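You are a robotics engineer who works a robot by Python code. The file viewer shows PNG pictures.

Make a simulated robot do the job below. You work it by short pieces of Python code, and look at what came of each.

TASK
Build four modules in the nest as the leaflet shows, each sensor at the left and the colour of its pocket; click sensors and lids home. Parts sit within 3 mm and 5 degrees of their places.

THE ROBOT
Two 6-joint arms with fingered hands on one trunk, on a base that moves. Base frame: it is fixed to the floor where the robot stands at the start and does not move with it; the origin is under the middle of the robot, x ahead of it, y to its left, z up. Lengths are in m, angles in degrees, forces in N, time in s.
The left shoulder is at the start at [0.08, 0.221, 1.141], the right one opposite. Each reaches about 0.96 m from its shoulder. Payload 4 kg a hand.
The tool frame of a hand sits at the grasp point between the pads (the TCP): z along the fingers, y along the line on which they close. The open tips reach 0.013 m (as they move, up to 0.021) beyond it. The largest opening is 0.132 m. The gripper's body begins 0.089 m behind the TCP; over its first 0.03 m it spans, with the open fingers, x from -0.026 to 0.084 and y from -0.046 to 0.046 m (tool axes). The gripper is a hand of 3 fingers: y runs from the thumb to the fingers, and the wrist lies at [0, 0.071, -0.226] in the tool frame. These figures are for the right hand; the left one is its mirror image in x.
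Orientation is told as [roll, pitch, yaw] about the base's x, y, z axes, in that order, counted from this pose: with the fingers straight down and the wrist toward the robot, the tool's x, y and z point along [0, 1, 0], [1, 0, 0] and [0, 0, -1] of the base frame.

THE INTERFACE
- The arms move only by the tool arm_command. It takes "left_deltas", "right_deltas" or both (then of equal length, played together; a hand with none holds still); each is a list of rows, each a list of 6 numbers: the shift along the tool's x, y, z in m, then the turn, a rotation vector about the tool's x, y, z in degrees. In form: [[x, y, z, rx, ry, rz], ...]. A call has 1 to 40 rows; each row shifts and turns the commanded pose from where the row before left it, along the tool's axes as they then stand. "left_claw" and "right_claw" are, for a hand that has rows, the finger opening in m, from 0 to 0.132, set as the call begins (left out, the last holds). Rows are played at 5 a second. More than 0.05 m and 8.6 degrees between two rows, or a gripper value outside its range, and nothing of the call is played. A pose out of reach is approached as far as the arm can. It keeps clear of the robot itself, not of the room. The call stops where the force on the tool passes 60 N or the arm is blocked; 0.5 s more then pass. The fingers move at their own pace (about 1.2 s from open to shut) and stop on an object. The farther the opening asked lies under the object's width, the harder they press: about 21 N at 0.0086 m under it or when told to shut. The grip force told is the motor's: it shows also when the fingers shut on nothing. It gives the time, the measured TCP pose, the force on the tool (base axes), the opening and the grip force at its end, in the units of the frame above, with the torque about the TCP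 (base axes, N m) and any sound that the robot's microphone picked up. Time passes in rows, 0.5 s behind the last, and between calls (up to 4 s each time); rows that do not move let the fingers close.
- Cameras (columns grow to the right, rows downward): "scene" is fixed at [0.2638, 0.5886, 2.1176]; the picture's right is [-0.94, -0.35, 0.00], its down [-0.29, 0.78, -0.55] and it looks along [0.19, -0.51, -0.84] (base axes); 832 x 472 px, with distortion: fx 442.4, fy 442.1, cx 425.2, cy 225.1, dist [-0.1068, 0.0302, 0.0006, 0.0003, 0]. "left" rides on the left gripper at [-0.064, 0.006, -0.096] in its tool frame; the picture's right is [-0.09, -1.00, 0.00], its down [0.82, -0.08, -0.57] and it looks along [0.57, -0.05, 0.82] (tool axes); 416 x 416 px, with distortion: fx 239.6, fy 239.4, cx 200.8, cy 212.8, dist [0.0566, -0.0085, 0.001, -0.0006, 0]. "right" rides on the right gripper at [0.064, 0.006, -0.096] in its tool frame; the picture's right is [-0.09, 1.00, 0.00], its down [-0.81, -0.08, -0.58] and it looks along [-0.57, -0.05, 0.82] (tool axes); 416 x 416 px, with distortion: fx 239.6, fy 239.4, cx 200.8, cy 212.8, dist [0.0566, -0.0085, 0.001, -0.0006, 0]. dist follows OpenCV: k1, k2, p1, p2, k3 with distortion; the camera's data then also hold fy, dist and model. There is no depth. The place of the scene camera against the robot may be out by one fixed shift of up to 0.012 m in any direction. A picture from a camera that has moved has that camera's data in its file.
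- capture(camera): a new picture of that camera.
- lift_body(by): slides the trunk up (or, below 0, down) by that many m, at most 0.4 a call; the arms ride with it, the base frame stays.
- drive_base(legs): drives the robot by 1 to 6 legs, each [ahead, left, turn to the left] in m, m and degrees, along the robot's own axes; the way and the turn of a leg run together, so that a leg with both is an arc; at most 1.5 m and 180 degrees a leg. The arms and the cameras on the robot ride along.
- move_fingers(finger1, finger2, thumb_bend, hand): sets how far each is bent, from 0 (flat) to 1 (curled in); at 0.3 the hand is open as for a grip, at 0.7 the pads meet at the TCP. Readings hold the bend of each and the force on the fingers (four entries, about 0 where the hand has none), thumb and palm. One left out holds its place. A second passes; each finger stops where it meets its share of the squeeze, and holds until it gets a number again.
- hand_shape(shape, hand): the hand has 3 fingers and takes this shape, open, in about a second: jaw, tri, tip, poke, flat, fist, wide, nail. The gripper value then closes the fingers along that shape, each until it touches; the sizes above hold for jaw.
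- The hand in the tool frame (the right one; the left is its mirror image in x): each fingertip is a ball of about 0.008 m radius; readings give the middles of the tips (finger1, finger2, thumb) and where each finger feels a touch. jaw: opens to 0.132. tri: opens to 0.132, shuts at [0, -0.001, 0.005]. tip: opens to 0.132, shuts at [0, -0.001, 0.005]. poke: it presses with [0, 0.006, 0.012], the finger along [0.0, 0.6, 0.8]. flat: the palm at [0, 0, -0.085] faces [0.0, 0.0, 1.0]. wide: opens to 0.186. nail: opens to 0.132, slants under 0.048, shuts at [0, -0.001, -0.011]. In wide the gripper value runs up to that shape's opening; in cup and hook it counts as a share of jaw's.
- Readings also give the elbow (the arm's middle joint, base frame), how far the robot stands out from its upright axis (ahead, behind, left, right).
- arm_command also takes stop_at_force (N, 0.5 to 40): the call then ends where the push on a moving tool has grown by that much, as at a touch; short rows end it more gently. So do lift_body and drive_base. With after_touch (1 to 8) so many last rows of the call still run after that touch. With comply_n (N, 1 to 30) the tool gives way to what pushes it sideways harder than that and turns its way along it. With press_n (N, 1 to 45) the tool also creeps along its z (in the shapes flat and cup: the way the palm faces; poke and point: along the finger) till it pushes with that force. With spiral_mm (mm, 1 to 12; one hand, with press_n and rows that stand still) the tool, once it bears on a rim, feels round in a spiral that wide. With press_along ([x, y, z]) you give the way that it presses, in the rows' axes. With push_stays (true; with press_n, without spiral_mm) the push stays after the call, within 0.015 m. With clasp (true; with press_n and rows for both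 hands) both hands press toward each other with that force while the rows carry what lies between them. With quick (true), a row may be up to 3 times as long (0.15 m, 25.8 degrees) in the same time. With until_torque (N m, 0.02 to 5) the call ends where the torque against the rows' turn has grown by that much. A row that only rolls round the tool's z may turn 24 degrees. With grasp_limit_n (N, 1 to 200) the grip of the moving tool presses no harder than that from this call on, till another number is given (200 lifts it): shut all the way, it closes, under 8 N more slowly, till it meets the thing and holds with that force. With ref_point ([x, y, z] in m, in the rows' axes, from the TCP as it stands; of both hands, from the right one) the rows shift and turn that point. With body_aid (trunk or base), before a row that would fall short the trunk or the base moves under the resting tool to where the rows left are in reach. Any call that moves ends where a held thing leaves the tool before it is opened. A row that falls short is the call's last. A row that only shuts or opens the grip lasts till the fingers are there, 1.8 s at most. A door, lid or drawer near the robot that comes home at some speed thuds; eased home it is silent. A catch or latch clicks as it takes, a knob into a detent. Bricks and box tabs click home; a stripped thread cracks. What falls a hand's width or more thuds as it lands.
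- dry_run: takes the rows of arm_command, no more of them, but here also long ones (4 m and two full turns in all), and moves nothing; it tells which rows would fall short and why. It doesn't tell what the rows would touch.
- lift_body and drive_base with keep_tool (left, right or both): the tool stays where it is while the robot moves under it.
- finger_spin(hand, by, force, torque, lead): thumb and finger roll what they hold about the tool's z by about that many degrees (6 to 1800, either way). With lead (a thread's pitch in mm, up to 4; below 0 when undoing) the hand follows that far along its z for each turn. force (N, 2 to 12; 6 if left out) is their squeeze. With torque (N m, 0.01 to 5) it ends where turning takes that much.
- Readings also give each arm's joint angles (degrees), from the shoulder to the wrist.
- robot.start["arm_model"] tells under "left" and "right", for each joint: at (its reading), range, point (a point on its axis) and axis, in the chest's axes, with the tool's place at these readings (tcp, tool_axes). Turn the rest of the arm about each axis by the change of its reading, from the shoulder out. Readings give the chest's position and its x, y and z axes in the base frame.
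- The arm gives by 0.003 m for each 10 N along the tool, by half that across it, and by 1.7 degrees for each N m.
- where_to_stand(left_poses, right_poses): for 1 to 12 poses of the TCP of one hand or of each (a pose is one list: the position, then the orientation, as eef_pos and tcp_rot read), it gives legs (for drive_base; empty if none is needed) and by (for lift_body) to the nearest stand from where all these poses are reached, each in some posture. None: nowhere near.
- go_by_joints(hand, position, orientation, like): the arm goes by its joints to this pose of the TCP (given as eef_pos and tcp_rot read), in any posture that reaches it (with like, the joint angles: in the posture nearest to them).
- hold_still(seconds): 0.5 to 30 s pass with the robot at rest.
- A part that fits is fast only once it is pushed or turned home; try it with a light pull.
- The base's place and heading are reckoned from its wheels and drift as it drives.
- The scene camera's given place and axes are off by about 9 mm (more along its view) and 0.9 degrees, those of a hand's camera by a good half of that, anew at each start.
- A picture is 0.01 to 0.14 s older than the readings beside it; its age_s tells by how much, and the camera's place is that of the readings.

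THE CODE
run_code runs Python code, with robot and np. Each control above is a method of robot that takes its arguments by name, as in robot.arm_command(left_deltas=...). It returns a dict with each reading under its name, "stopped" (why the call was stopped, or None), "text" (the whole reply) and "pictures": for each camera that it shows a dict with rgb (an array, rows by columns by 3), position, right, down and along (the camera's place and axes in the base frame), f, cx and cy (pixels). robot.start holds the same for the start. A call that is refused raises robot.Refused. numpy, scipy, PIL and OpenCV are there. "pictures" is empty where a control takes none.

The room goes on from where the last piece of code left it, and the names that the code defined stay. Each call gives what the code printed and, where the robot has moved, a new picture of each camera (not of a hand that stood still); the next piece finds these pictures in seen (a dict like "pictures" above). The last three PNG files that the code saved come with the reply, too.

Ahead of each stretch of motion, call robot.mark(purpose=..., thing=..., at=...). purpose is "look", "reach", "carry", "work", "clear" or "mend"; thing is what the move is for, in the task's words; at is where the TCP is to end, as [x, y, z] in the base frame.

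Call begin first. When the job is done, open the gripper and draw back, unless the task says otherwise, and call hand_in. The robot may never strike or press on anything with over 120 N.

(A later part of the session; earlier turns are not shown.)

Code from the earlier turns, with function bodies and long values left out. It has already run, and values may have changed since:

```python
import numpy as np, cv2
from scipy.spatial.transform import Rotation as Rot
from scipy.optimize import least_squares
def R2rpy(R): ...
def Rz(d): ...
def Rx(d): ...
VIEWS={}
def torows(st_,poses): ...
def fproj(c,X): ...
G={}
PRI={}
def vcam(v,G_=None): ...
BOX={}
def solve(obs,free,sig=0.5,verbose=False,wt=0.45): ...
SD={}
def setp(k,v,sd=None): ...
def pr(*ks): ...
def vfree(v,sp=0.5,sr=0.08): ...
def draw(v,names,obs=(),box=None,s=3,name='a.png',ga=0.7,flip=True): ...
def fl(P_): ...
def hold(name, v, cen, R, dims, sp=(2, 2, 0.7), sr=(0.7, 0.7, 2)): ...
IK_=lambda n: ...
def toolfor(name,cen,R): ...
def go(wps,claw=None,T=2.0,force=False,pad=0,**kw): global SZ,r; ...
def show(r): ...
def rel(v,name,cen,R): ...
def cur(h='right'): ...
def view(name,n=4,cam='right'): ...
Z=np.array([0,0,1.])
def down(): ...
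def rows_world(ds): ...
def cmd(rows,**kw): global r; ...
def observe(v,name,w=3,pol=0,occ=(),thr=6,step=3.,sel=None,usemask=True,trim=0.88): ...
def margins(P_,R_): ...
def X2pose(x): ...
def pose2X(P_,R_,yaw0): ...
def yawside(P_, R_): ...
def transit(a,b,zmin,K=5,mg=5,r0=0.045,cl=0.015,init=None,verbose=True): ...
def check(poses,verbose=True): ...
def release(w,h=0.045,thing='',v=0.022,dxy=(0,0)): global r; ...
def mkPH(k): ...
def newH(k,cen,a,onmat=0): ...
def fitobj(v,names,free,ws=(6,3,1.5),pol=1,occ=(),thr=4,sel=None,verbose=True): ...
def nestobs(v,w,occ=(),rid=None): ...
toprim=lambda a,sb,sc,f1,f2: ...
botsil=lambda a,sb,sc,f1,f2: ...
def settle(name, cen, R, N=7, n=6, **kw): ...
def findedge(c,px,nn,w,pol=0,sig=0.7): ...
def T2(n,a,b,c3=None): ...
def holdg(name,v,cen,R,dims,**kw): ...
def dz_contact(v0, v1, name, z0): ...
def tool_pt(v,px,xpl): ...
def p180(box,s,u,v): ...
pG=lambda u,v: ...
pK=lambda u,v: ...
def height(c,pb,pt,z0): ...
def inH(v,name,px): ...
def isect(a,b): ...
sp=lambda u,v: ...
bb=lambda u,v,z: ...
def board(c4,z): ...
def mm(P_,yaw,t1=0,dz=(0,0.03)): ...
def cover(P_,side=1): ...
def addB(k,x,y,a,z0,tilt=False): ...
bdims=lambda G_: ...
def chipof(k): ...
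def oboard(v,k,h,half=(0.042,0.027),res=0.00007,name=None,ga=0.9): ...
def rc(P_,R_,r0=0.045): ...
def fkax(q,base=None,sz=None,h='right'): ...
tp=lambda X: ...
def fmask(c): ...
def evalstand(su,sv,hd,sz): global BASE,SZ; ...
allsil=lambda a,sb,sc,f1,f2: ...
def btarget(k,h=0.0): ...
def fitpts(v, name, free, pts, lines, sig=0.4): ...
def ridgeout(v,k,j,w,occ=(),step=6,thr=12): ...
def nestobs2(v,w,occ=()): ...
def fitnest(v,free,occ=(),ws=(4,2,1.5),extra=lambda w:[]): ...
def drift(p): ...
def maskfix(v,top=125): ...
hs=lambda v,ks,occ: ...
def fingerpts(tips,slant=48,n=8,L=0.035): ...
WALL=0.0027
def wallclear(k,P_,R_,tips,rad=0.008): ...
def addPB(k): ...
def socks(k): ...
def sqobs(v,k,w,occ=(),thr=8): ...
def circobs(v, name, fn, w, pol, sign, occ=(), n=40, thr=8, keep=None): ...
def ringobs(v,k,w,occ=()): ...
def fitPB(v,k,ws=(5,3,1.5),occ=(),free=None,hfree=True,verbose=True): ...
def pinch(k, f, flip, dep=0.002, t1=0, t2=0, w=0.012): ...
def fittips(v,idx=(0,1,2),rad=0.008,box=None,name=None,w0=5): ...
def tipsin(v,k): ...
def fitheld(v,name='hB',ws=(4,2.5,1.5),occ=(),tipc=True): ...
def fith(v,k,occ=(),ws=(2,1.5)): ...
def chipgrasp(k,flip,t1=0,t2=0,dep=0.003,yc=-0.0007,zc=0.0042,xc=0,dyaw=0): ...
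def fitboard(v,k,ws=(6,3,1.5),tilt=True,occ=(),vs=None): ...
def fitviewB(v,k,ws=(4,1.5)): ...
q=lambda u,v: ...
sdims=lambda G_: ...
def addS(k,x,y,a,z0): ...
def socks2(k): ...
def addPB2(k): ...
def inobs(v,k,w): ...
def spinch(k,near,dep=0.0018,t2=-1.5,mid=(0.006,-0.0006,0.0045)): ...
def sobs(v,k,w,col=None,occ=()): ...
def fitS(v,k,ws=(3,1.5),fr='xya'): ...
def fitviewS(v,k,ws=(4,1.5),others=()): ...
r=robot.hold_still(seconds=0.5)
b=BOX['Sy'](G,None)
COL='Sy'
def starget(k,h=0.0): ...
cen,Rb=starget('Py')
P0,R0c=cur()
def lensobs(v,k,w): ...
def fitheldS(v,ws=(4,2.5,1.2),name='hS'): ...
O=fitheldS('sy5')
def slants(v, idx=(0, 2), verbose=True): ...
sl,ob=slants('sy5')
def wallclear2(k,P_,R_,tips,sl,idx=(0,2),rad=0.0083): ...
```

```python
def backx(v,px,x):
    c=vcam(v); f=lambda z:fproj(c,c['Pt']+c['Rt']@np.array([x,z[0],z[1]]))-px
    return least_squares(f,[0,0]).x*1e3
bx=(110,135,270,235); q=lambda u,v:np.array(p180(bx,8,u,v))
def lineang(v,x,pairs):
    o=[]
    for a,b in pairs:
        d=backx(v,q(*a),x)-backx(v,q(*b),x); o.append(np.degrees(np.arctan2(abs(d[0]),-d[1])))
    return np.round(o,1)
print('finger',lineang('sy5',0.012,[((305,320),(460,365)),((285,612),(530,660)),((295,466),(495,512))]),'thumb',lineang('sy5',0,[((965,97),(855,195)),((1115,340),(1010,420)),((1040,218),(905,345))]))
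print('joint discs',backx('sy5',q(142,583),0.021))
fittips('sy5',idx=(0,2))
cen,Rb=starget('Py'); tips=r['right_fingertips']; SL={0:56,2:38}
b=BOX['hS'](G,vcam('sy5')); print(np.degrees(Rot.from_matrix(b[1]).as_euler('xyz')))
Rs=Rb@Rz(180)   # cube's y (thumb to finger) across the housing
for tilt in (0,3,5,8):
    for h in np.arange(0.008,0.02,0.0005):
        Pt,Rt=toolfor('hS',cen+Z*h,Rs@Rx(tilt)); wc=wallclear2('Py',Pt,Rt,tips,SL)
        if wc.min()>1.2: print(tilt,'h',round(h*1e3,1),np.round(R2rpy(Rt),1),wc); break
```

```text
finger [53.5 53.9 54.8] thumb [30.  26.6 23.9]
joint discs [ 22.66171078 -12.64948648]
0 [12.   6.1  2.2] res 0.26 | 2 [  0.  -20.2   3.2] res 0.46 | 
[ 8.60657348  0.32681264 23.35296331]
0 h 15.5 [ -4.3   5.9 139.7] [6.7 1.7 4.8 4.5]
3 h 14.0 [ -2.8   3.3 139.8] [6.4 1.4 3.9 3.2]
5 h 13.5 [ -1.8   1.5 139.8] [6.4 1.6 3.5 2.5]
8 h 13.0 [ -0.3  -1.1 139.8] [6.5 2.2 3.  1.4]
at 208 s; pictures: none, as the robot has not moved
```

```python
SL={0:53,2:33}
Pt,Rt=toolfor('hS',cen,Rs@Rx(2)); hov=Pt+Z*0.03; print(hov,'idle finger bottom',(hov+Rt@np.array([-0.012,0.074,0.013]))[2])
wps=transit(cur(),(hov,Rt),0.942,K=4,mg=4,r0=0.03); go(wps); print(r['right_fingertips'],r.get('right_touch'))
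c=view('sy6'); maskfix('sy6',90); O=fitheldS('sy6'); O2=fitnest('sy6',vfree('sy6')); 
def fitsock(v,k,ws=(3,1.5),occ=('hS',),fr=None):
    for w in ws:
        c=vcam(v); inobs(v,k,w); oc=['wall%d'%j for j in range(4)]+list(occ)
        O=sqobs(v,'B'+k,w,oc)+ringobs(v,'B'+k,w,oc); solve(O,fr or ['B'+k+n for n in 'uva'],verbose=w==ws[-1])
    pr(*(fr or ['B'+k+n for n in 'uva'])); return O
for k in ('Pb','Py','Pr','Pp'):
    PRI['B'+k+'u']=(G['B'+k+'u'],0.6); PRI['B'+k+'v']=(G['B'+k+'v'],0.6); PRI['B'+k+'a']=(G['B'+k+'a'],0.6)
O3=fitsock('sy6','Py'); cen,Rb=starget('Py'); Rs=Rb@Rz(180); rel('sy6','hS',cen,Rs)
_=draw('sy6',['hS','BPyc']+['BPys%d'%j for j in range(4)],O+O2+O3,box=(90,70,300,250),s=7,name='a.png')
```

```text
[0.65331414 0.05597463 0.93346171] idle finger bottom 0.9158507327193651
[[609, -370, 910, 83, 0, -1], [618, -285, 942, 95, 0, 0], [627, -200, 942, 106, 1, 1], [636, -115, 942, 117, 2, 2], [645, -29, 942, 129, 3, 3], [653, 56, 933, 140, 3, 4]]
rows 12 margins [74 21 40 21 73 66 98] max step 7.0 room 0.168 q_end [ -33    8    0   91  -43  -88 -101]
t 211.0 stopped None | P [0.6518, 0.0551, 0.9356] rpy [-3.4, 3.9, 139.5] F [-0.4, 0.8, -0.3] M [0.01, -0.03, 0.03] open 0.0136 grip 1.7 ff [1.6, 0.1, 0.0, 0.1, 1.6, 0.1]
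   err mm/deg [-1.5 -0.9  2.1] [ 0.27  0.09 -0.25]
[[0.0123, 0.0062, 0.003], [-0.0119, 0.0741, 0.005], [-0.0001, -0.0196, 0.0066]] [[0.008, 0.001, 0.0053], None, [0.0046, -0.013, 0.0048]]
sy6 hS:53/0.20 lens:24/0.29 hS:24/0.26
inhand d [-0.18 -0.33  0.25  7.6   2.34  0.44] sd [0.3  0.34 0.73 2.   0.92 1.24] tips [[-1.4, 14.4, -2.2], [-3.1, -14.4, -2.7]]
sy6 nest:12/0.16 Pp0:8/0.18 Pp1:7/0.08 Pb0:10/0.03 Pb3:7/0.02 Py0:10/0.49 Py1:11/0.09 Pr3:13/0.02
sy6_d0=-0.0244(0.0748)  sy6_d1=0.0133(0.0752)  sy6_d2=0.0033(0.0633)  sy6_d3=-0.9613(0.2301)  sy6_d4=-0.5154(0.1338)  sy6_d5=-0.0628(0.2992)
sy6 BPys0:11/0.10 BPys2:20/0.36 BPys3:11/0.07 ro:24/0.07 ri:26/0.05
BPyu=1.8629(0.1303)  BPyv=-0.9781(0.1168)  BPya=-0.4376(0.2653)
held - target [mm, target axes] [-1.38  1.76 31.9 ] rot [ 1.25  1.64 -1.12]
at 211 s; pictures: scene, right, a.png
```

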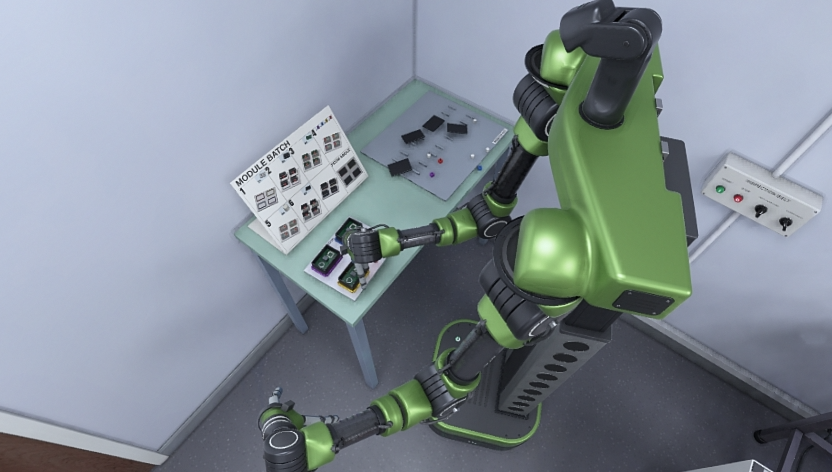

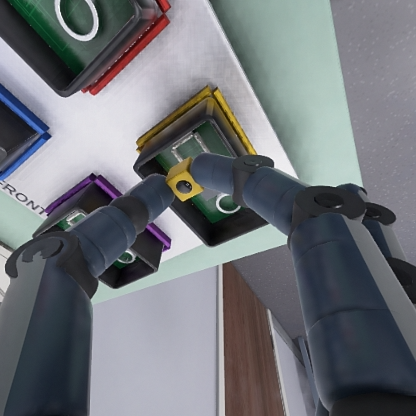

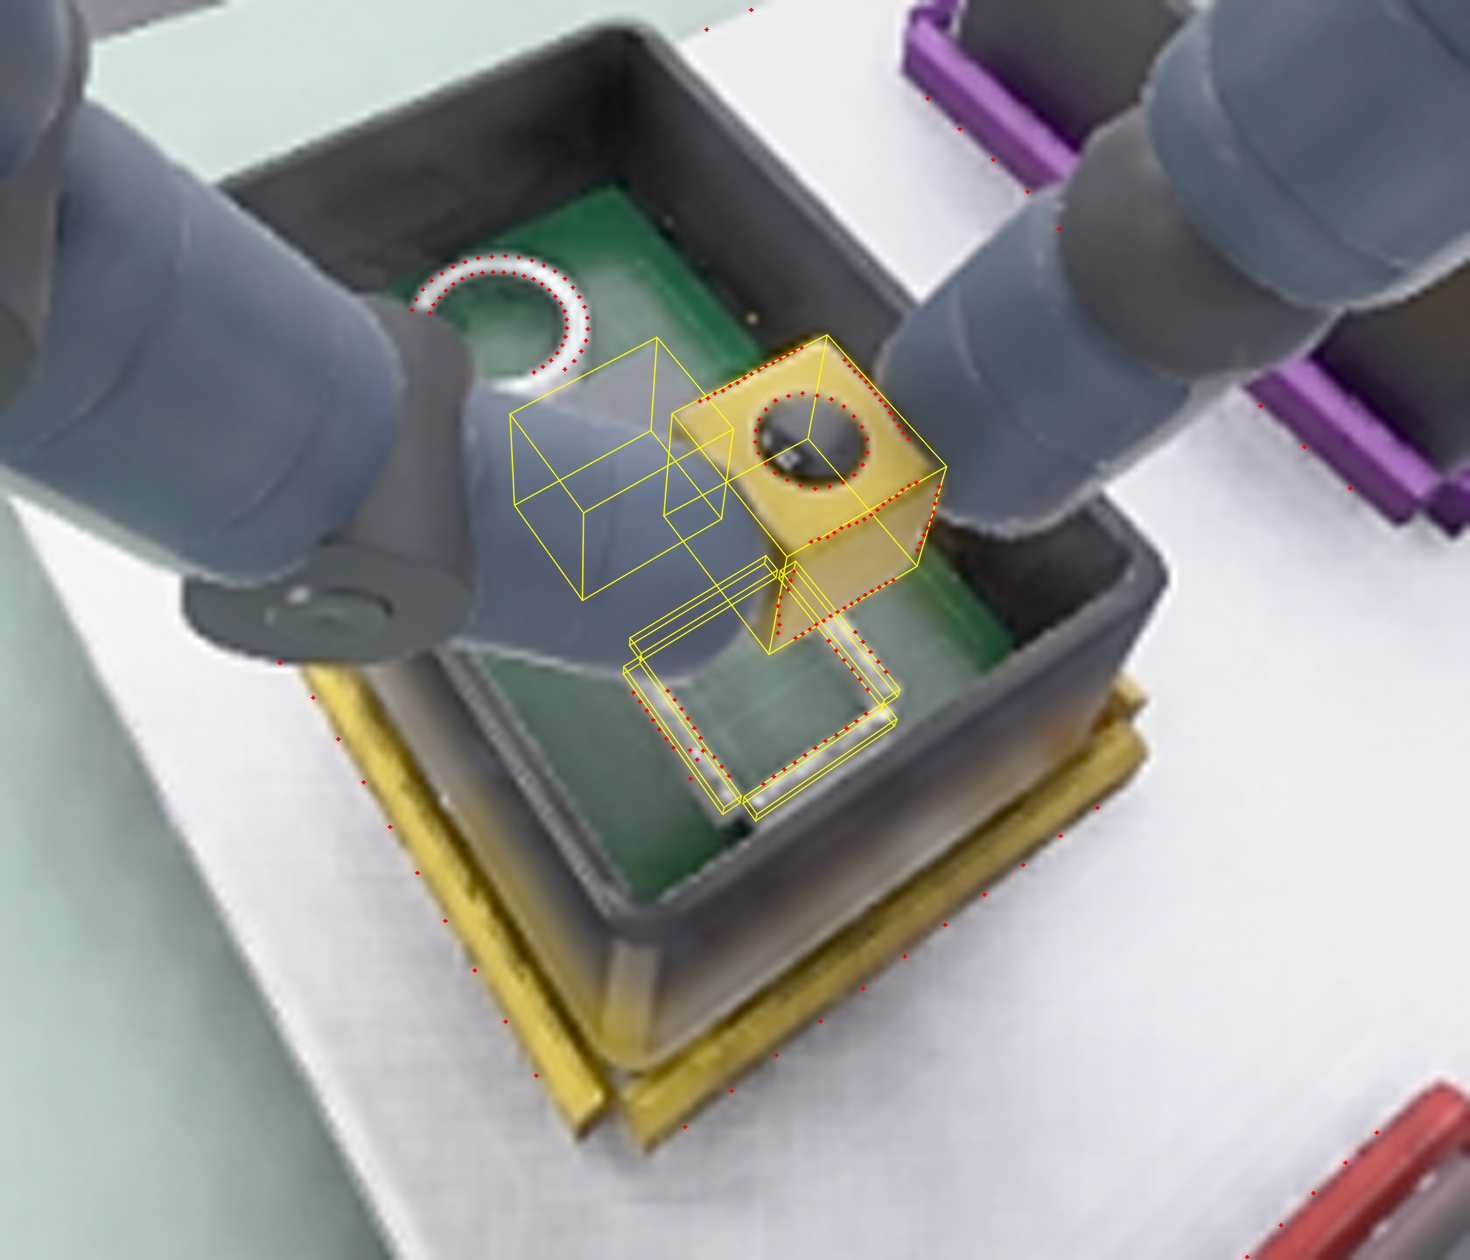

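```python
def sdrop(k,tilt,mg=0.9,name='hS',tgt=None):
    cen,Rb=(tgt or starget)(k); Rs=Rb@Rz(180); tips=r['right_fingertips']
    for h in np.arange(0.004,0.02,0.0001):
        Rc=Rs@Rx(tilt); off=(Rc[:,2]-Z)*0.0064*0.5; Pt,Rt=toolfor(name,cen+Z*h+off,Rc); wc=wallclear2(k,Pt,Rt,tips,SL)
        if wc.min()>=mg: break
    print('h %.1f'%(h*1e3),np.round(R2rpy(Rt),1),wc,'idle bottom %.4f'%(Pt+Rt@np.array([-0.012,0.074,0.013]))[2]); return Pt,Rt
Pt,Rt=sdrop('Py',2)
go([(Pt+Z*0.008,Rt,0.005),(Pt,Rt,0.003)],T=1,stop_at_force=1.5); print(r['right_fingertips'],r.get('right_touch'))
c=view('sy7'); maskfix('sy7',90); O=fitheldS('sy7',ws=(2.5,1.2)); O2=fitnest('sy7',vfree('sy7'),extra=lambda w:inobs2('sy7','Py',w)) if False else fitnest('sy7',vfree('sy7')); O3=fitsock('sy7','Py'); cen,Rb=starget('Py'); Rs=Rb@Rz(180); rel('sy7','hS',cen,Rs)
_=draw('sy7',['hS']+['BPys%d'%j for j in range(4)],O+O2+O3,box=(90,70,300,250),s=7,name='a.png')
```

```text
h 12.9 [ -4.5   2.5 140.5] [5.5 0.9 3.4 2.9] idle bottom 0.9016
rows 6 margins [74 73 55 27 69 71 94] max step 1.3 room 0.214 q_end [ -32    7    0   90  -41  -84 -100]
t 212.6 stopped None | P [0.6553, 0.0573, 0.9167] rpy [-4.1, 2.6, 140.6] F [-1.1, 0.2, 0.4] M [-0.02, 0.01, 0.0] open 0.0135 grip 1.6 ff [1.6, 0.0, 0.0, 0.0, 1.7, 0.1]
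   err mm/deg [ 2.1  1.9 -0.1] [-0.34  0.14  0.1 ]
[[0.0123, 0.0062, 0.003], [-0.0119, 0.0741, 0.005], [-0.0001, -0.0196, 0.0066]] [[0.0075, 0.0006, 0.005], None, [0.0035, -0.0145, 0.0058]]
sy7 hS:53/0.15 lens:24/0.25 hS:24/0.29
inhand d [-0.23 -0.32  0.31  7.95  2.04  1.42] sd [0.3  0.34 0.73 1.98 0.97 1.17] tips [[-1.1, 14.5, -2.3], [-3.3, -14.3, -2.6]]
sy7 nest:28/0.14 Pp0:8/0.11 Pp1:7/0.04 Pb0:2/0.08 Pb3:4/0.10 Py0:8/0.38 Py1:13/0.05 Pr3:16/0.04
sy7_d0=-0.0135(0.0764)  sy7_d1=0.0128(0.0764)  sy7_d2=0.0109(0.0623)  sy7_d3=-0.7744(0.1253)  sy7_d4=-0.3360(0.0986)  sy7_d5=-0.1619(0.2522)
sy7 BPys0:4/0.20 BPys2:9/0.27 BPys3:4/0.12 ro:33/0.10 ri:40/0.09
BPyu=1.9008(0.1313)  BPyv=-0.9227(0.1110)  BPya=-0.2014(0.2500)
held - target [mm, target axes] [ 2.28 -1.59 12.72] rot [2.4  0.12 0.85]
at 213 s; pictures: scene, right, a.png
```

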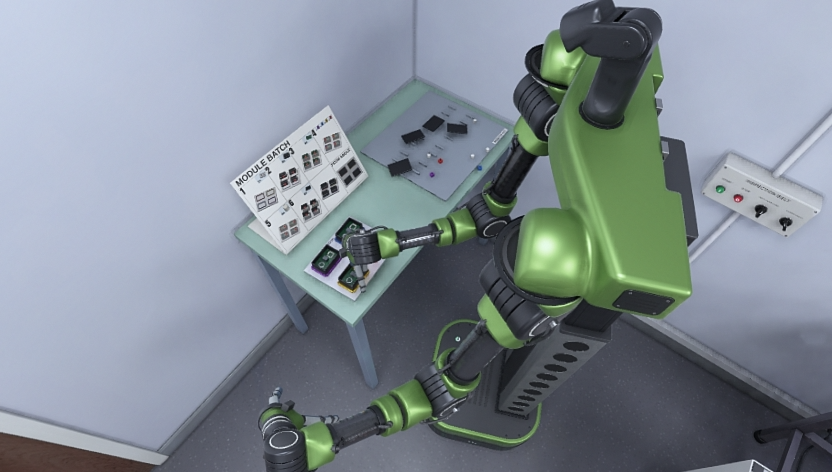

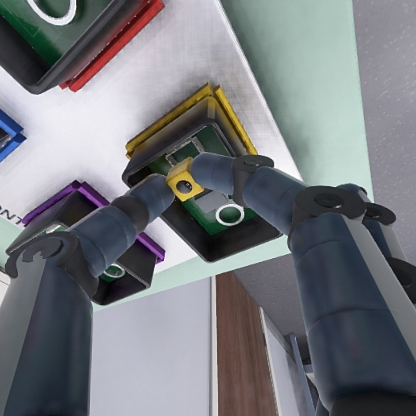

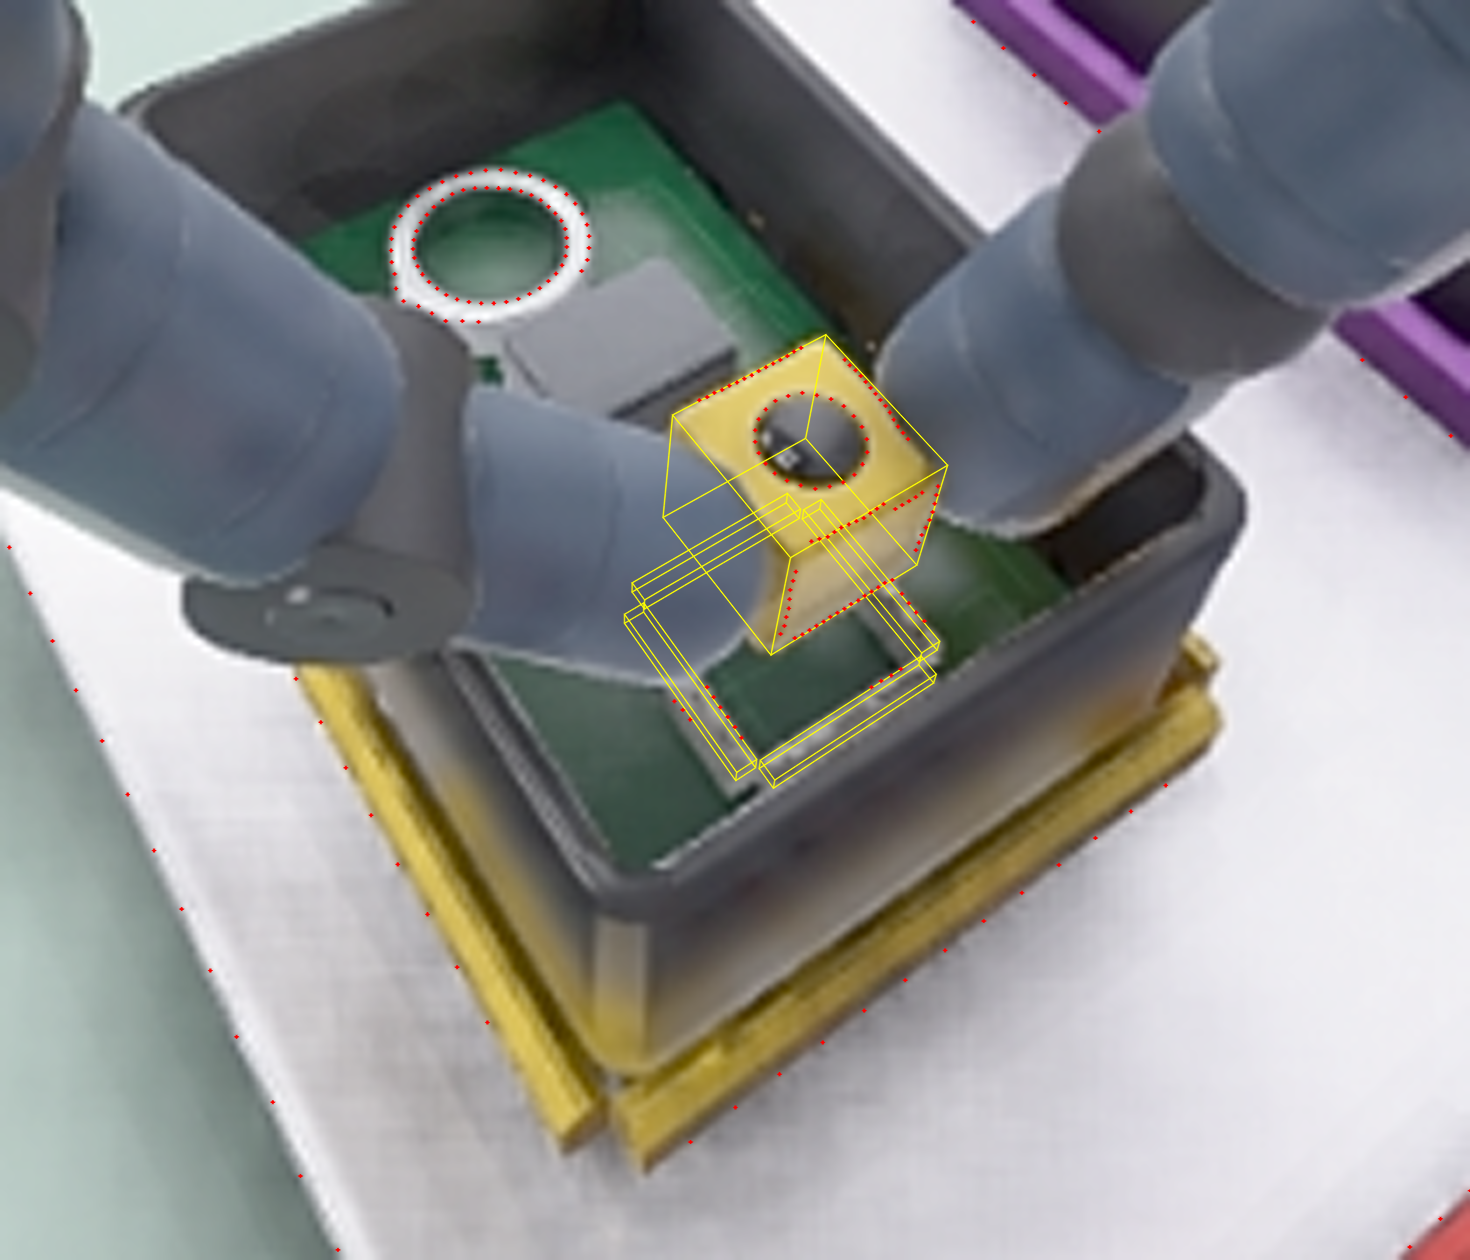

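```python
def scheck(v,k,draw_=True):
    global cen,Rb,Rs
    c=view(v); maskfix(v,90); O=[]
    for w in (2.5,1.2):
        O=[sobs(v,'hS',w,COL),lensobs(v,'hS',w)]; solve(O,IK_('hS'))
    for w in (4,2,1.5):
        inobs(v,k,w); oc=['wall%d'%j for j in range(4)]+['hS']
        O2=nestobs2(v,w)+sqobs(v,'B'+k,min(w,2),oc)+ringobs(v,'B'+k,min(w,2),oc); solve(O2,vfree(v)+(['B'+k+n for n in 'uva'] if w<2 else []))
    print('inhand',np.round([G[q_] for q_ in IK_('hS')],1),'board',np.round([G['B'+k+n] for n in 'uva'],2),'view',np.round([G[q_] for q_ in vfree(v)[3:]],1))
    cen,Rb=starget(k); Rs=Rb@Rz(180); rel(v,'hS',cen,Rs)
    if draw_: draw(v,['hS']+['B%ss%d'%(k,j) for j in range(4)],O+O2,box=(90,70,300,250),s=6,name='a.png')
def nudge(Pt,Rt,gain=1.0,rot=True):
    P0,R0c=cur(); d=(Pt-P0)*gain; print('nudge',np.round(d*1e3,2)); return cmd(torows((P0,R0c),[(P0+d,Rt if rot else R0c)]))
Pt,Rt=sdrop('Py',2); nudge(Pt,Rt,0.9); scheck('sy8','Py'); print(r.get('right_touch'))
```

```text
h 13.0 [ -4.4   2.9 139.7] [5.7 0.9 3.3 2.9] idle bottom 0.9010
nudge [-1.63 -1.77  0.24]
t 213.1 stopped None | P [0.6521, 0.0563, 0.9165] rpy [-4.6, 2.8, 140.0] F [-0.6, -0.4, 0.3] M [0.0, -0.01, 0.0] open 0.0135 grip 2.0 ff [1.9, 0.0, 0.0, 0.1, 1.6, 0.0]
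inhand [-0.2 -0.2  0.3  8.2  1.7  1. ] board [ 1.71 -1.03 -0.33] view [-0.1 -0.6 -0.5]
held - target [mm, target axes] [-0.63  0.33 12.25] rot [ 2.19 -0.5  -0.06]
[[0.009, 0.0015, 0.0052], None, [0.0036, -0.0133, 0.0055]]
at 213 s; pictures: scene, a.png
```

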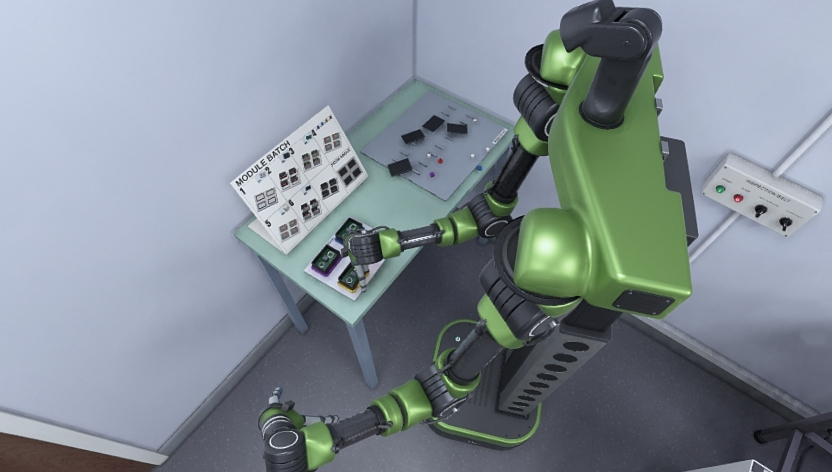

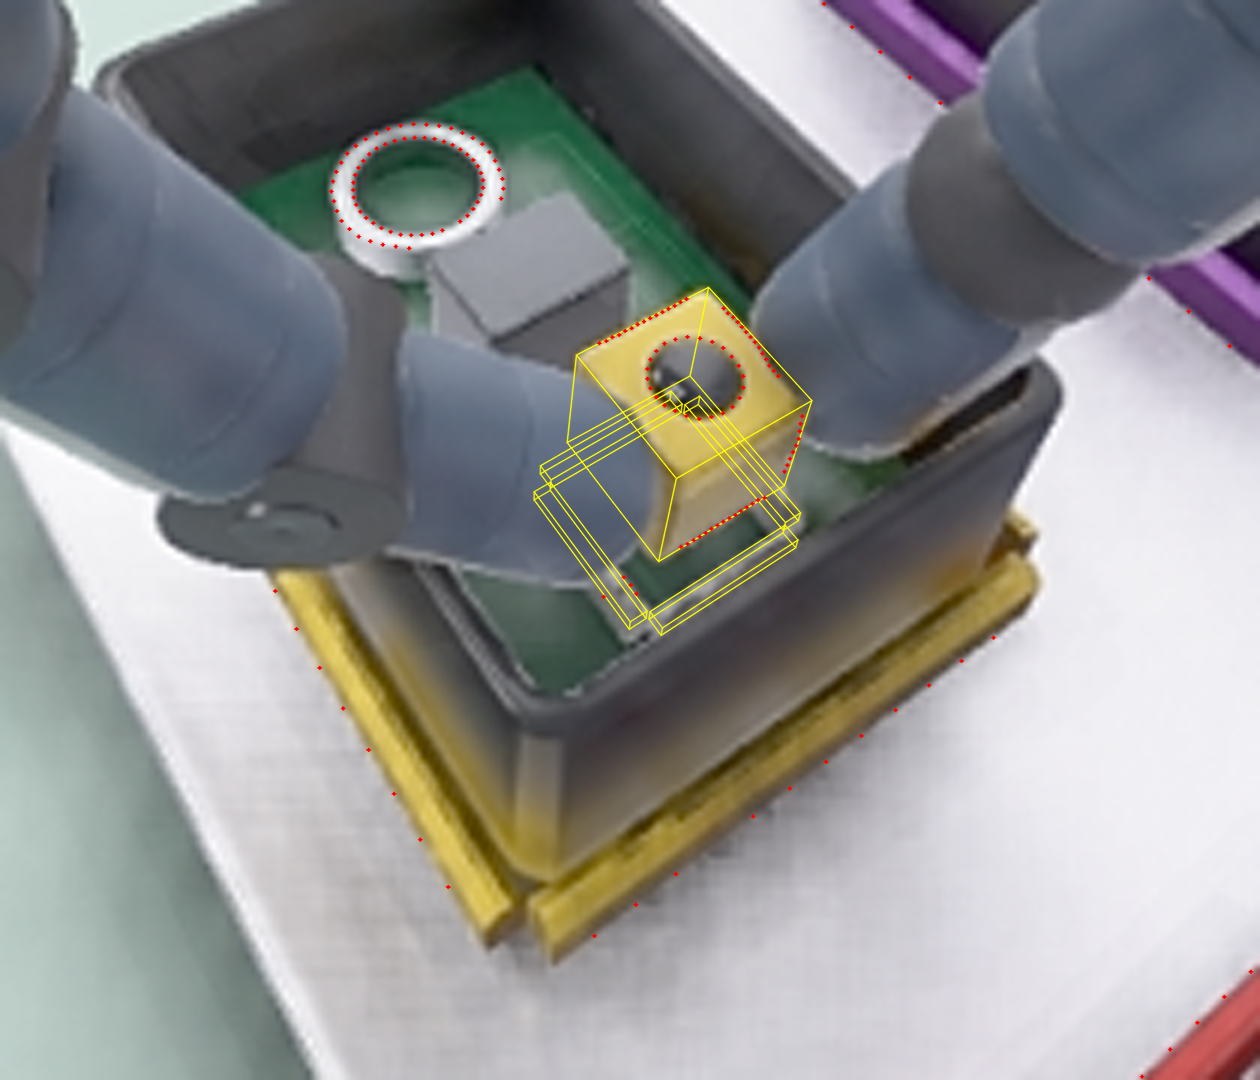

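```python
d=Rs@np.array([0.00045,-0.0004,0.0002]); cmd(rows_world([d])); scheck('sy9','Py'); print(r.get('right_touch'),r['right_bend'])
```

```text
t 213.6 stopped None | P [0.6553, 0.0563, 0.9154] rpy [-4.6, 2.8, 140.0] F [0.4, -0.2, -0.3] M [0.01, 0.0, 0.02] open 0.0135 grip 1.7 ff [1.7, 0.0, 0.0, 0.0, 1.7, 0.0]
inhand [-0.3 -0.2  0.5  8.3  1.8  0.9] board [ 2.02 -0.96 -0.12] view [-0.8 -0.4  0.2]
held - target [mm, target axes] [ 0.7  -0.42 12.4 ] rot [ 2.23 -0.37 -0.31]
[[0.0076, 0.0015, 0.005], None, [0.004, -0.0129, 0.005]] [0.71, 0.3, 0.66]
at 214 s; pictures: scene, a.png
```

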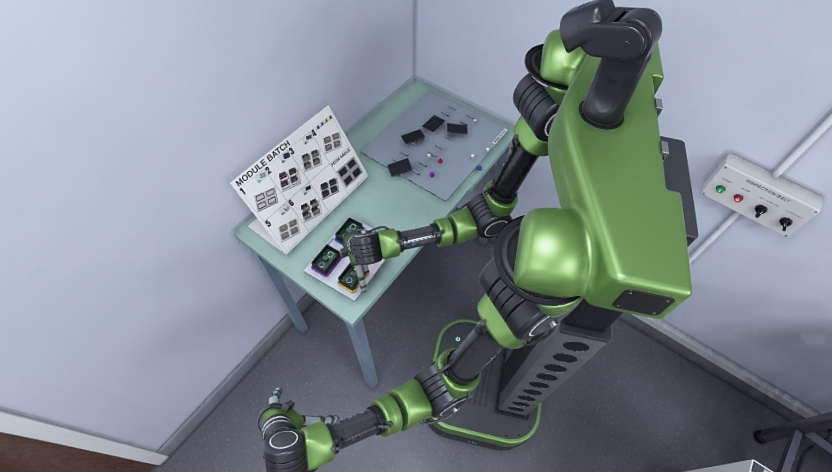

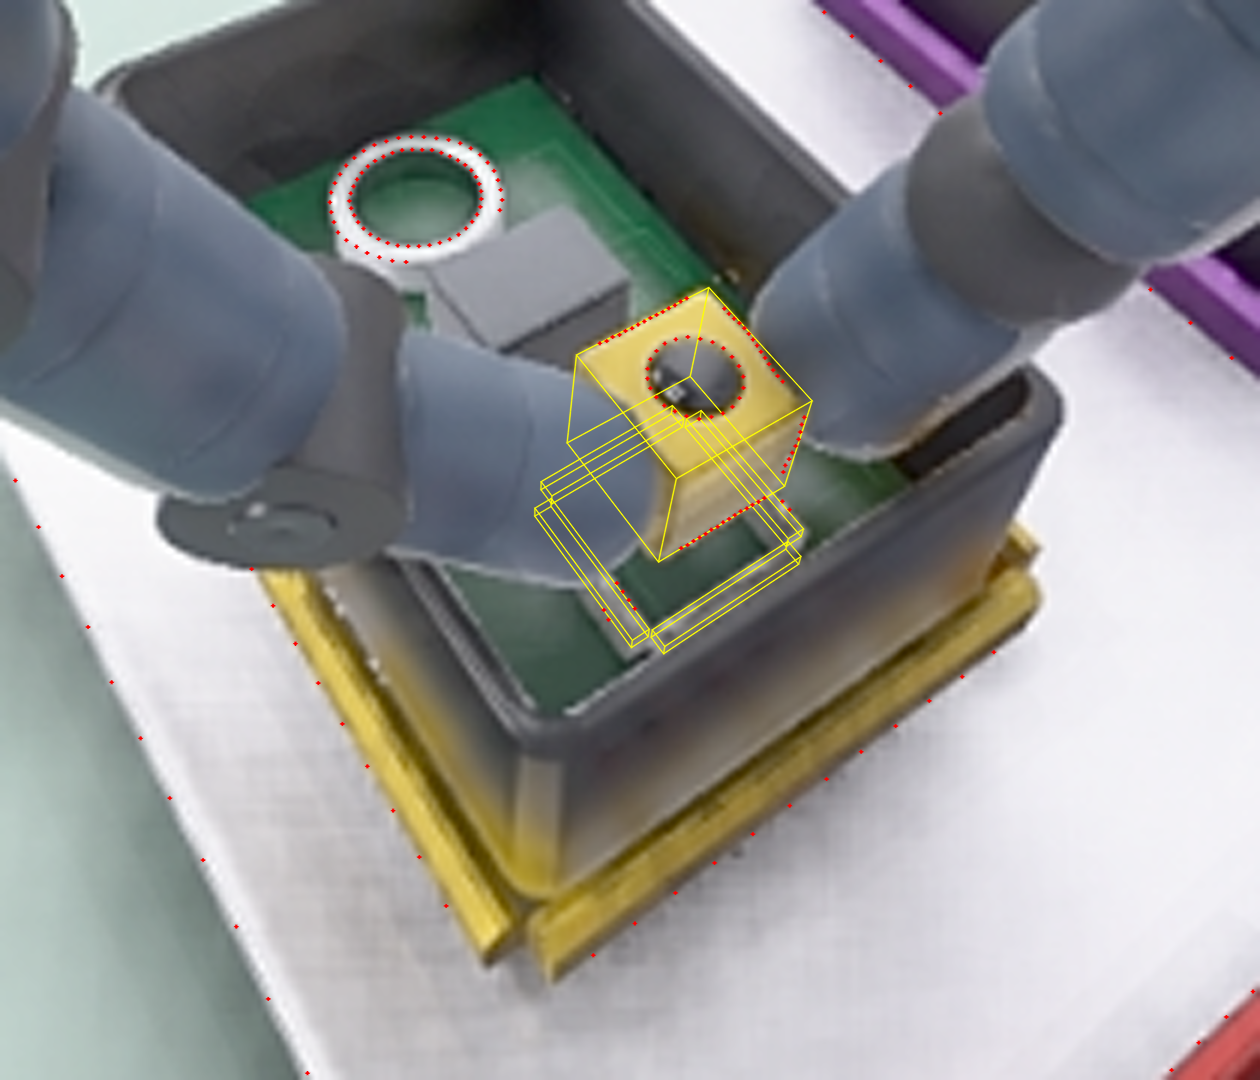

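```python
d=Rs@np.array([-0.00013,0.00007,0.0]); cmd(rows_world([d])); scheck('sy10','Py',draw_=False); print(r.get('right_touch'))
```

```text
t 213.8 stopped None | P [0.6552, 0.0564, 0.9154] rpy [-4.6, 2.8, 140.0] F [-0.4, 0.0, -0.3] M [-0.01, -0.03, -0.01] open 0.0135 grip 1.9 ff [1.7, 0.0, 0.0, 0.0, 1.7, 0.0]
inhand [-0.3 -0.2  0.5  8.2  2.   1.4] board [ 2.05 -0.91 -0.11] view [-0.8 -0.4  0.2]
held - target [mm, target axes] [ 0.75 -0.32 12.4 ] rot [ 2.13 -0.15  0.19]
[[0.0074, 0.0011, 0.005], None, [0.0039, -0.0127, 0.0057]]
at 214 s; pictures: scene
```

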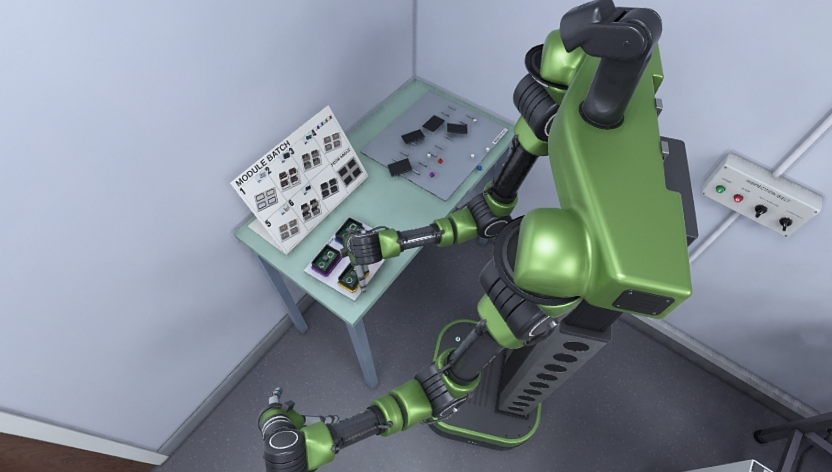

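```python
import inspect
v0=list(VIEWS)[-1]; print(v0,COL)
scheck('y_re',"Py")
draw('y_re',[],name='b.png',s=2)
```

```text
sy10 Sy
inhand [-0.3 -0.2  0.5  8.4  1.9  0.9] board [ 2.05 -0.92 -0.13] view [-0.8 -0.4  0.2]
held - target [mm, target axes] [ 0.77 -0.28 12.39] rot [ 2.37 -0.3  -0.32]
at 214 s; pictures: a.png, b.png
```

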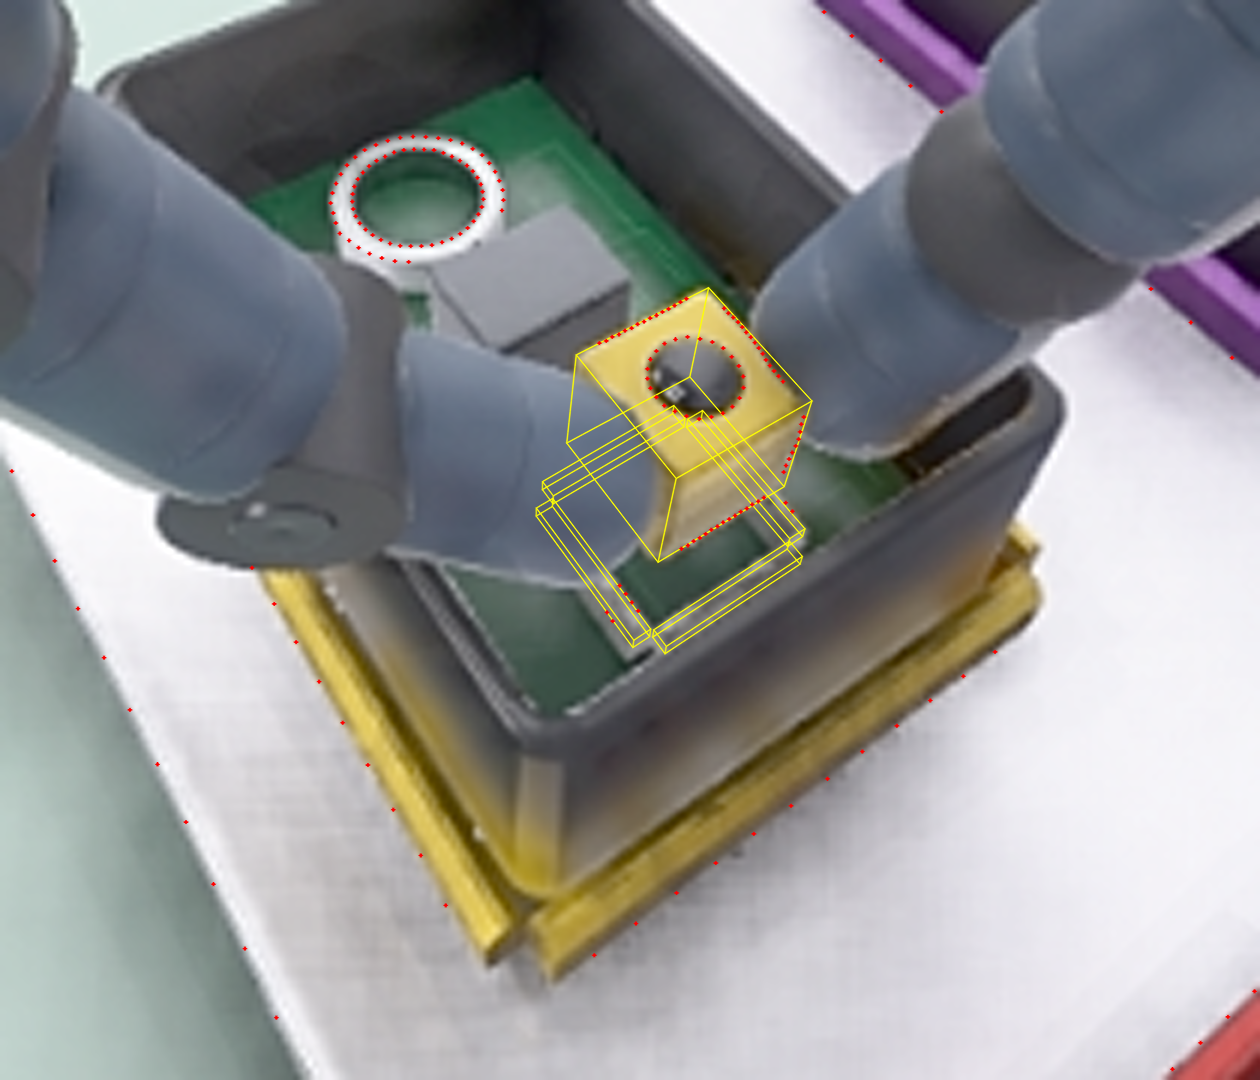

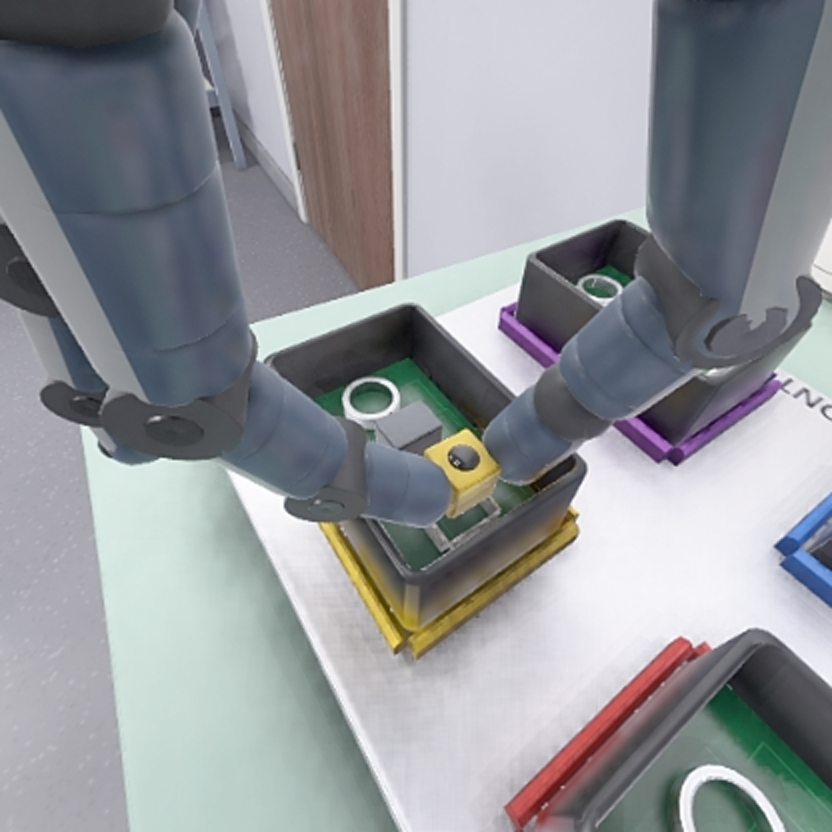

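```python
robot.mark(purpose='carry',thing='yellow sensor',at=fl(cur()[0]))
r=robot.move_fingers(finger1=0.69,thumb_bend=0.64,hand='right'); show(r); print(r['right_bend'],r['right_fingertips'],r.get('right_touch'))
c=view('y_r1'); draw('y_r1',[],box=(90,70,300,250),s=6,name='a.png')
```

```text
t 215.2 stopped None | P [0.6552, 0.056, 0.9183] rpy [-4.6, 2.9, 140.0] F [-0.8, -0.3, 2.8] M [-0.02, 0.0, -0.02] open 0.0181 grip 1.4 ff [1.4, 0.0, 0.1, 0.0, 2.2, 0.0]
[0.7, 0.3, 0.64] [[0.0119, 0.009, 0.0036], [-0.0119, 0.0741, 0.005], [0.0002, -0.021, 0.006]] [[0.0145, 0.0161, 0.0071], None, [-0.0057, -0.0287, 0.0111]]
at 215 s; pictures: scene, right, a.png
```

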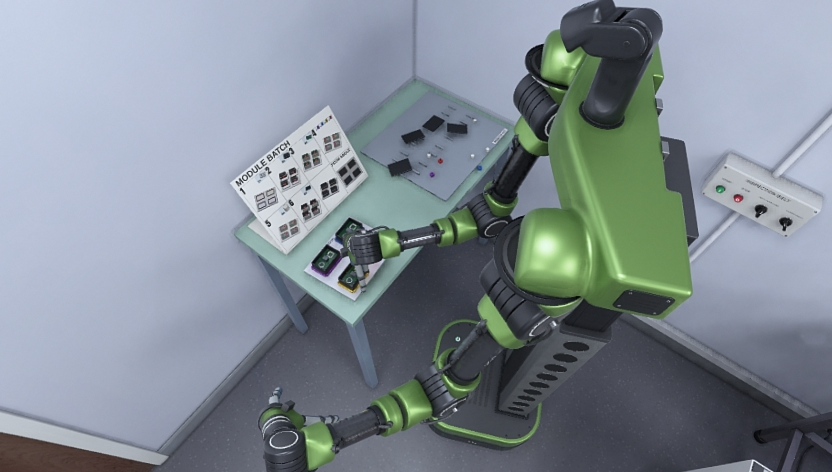

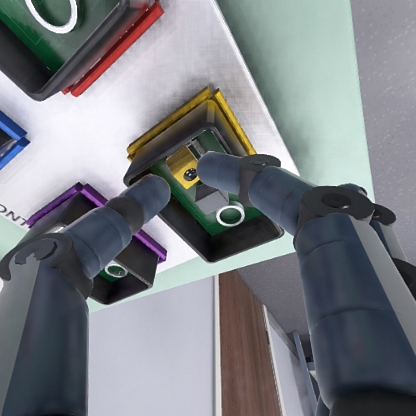

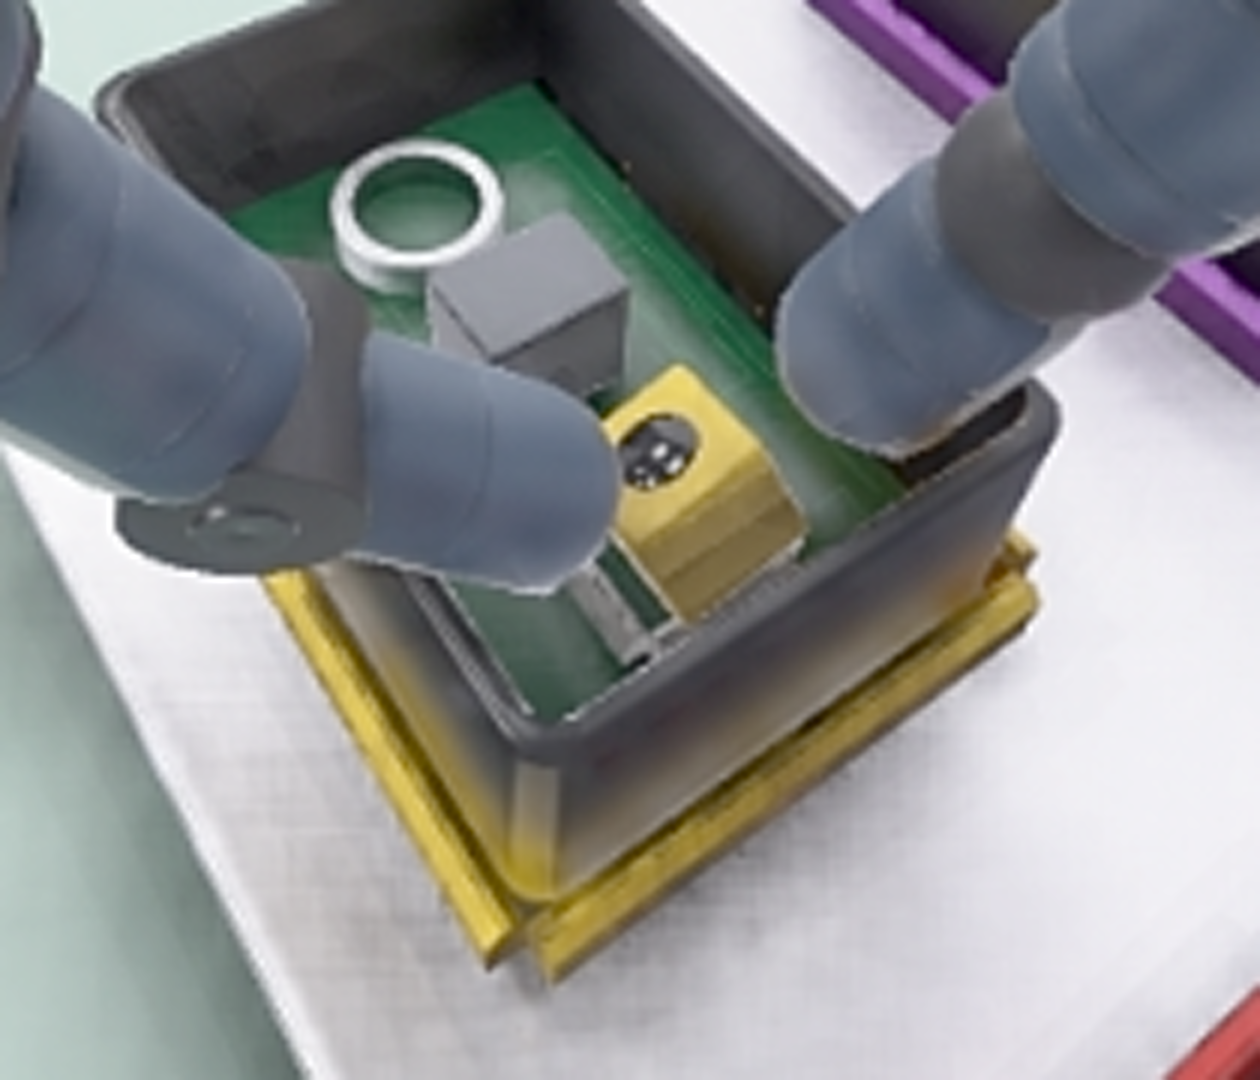

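```python
v='y_r1'; k='Py'
maskfix(v,90)
for w in (4,2,1.5):
    inobs(v,k,w); oc=['wall%d'%j for j in range(4)]
    O2=nestobs2(v,w)+ringobs(v,'B'+k,min(w,2),oc); solve(O2,vfree(v))
pr(*vfree(v))
draw(v,['B%ss%d'%(k,j) for j in range(4)],O2,box=(140,130,240,215),s=12,name='a.png')
draw(v,[],box=(140,130,240,215),s=12,name='b.png')
```

```text
y_r1_d0=-0.0194(0.0748)  y_r1_d1=0.0074(0.0727)  y_r1_d2=0.0292(0.0617)  y_r1_d3=-1.1354(0.1140)  y_r1_d4=0.0145(0.0977)  y_r1_d5=-1.0178(0.1683)
at 215 s; pictures: a.png, b.png
```

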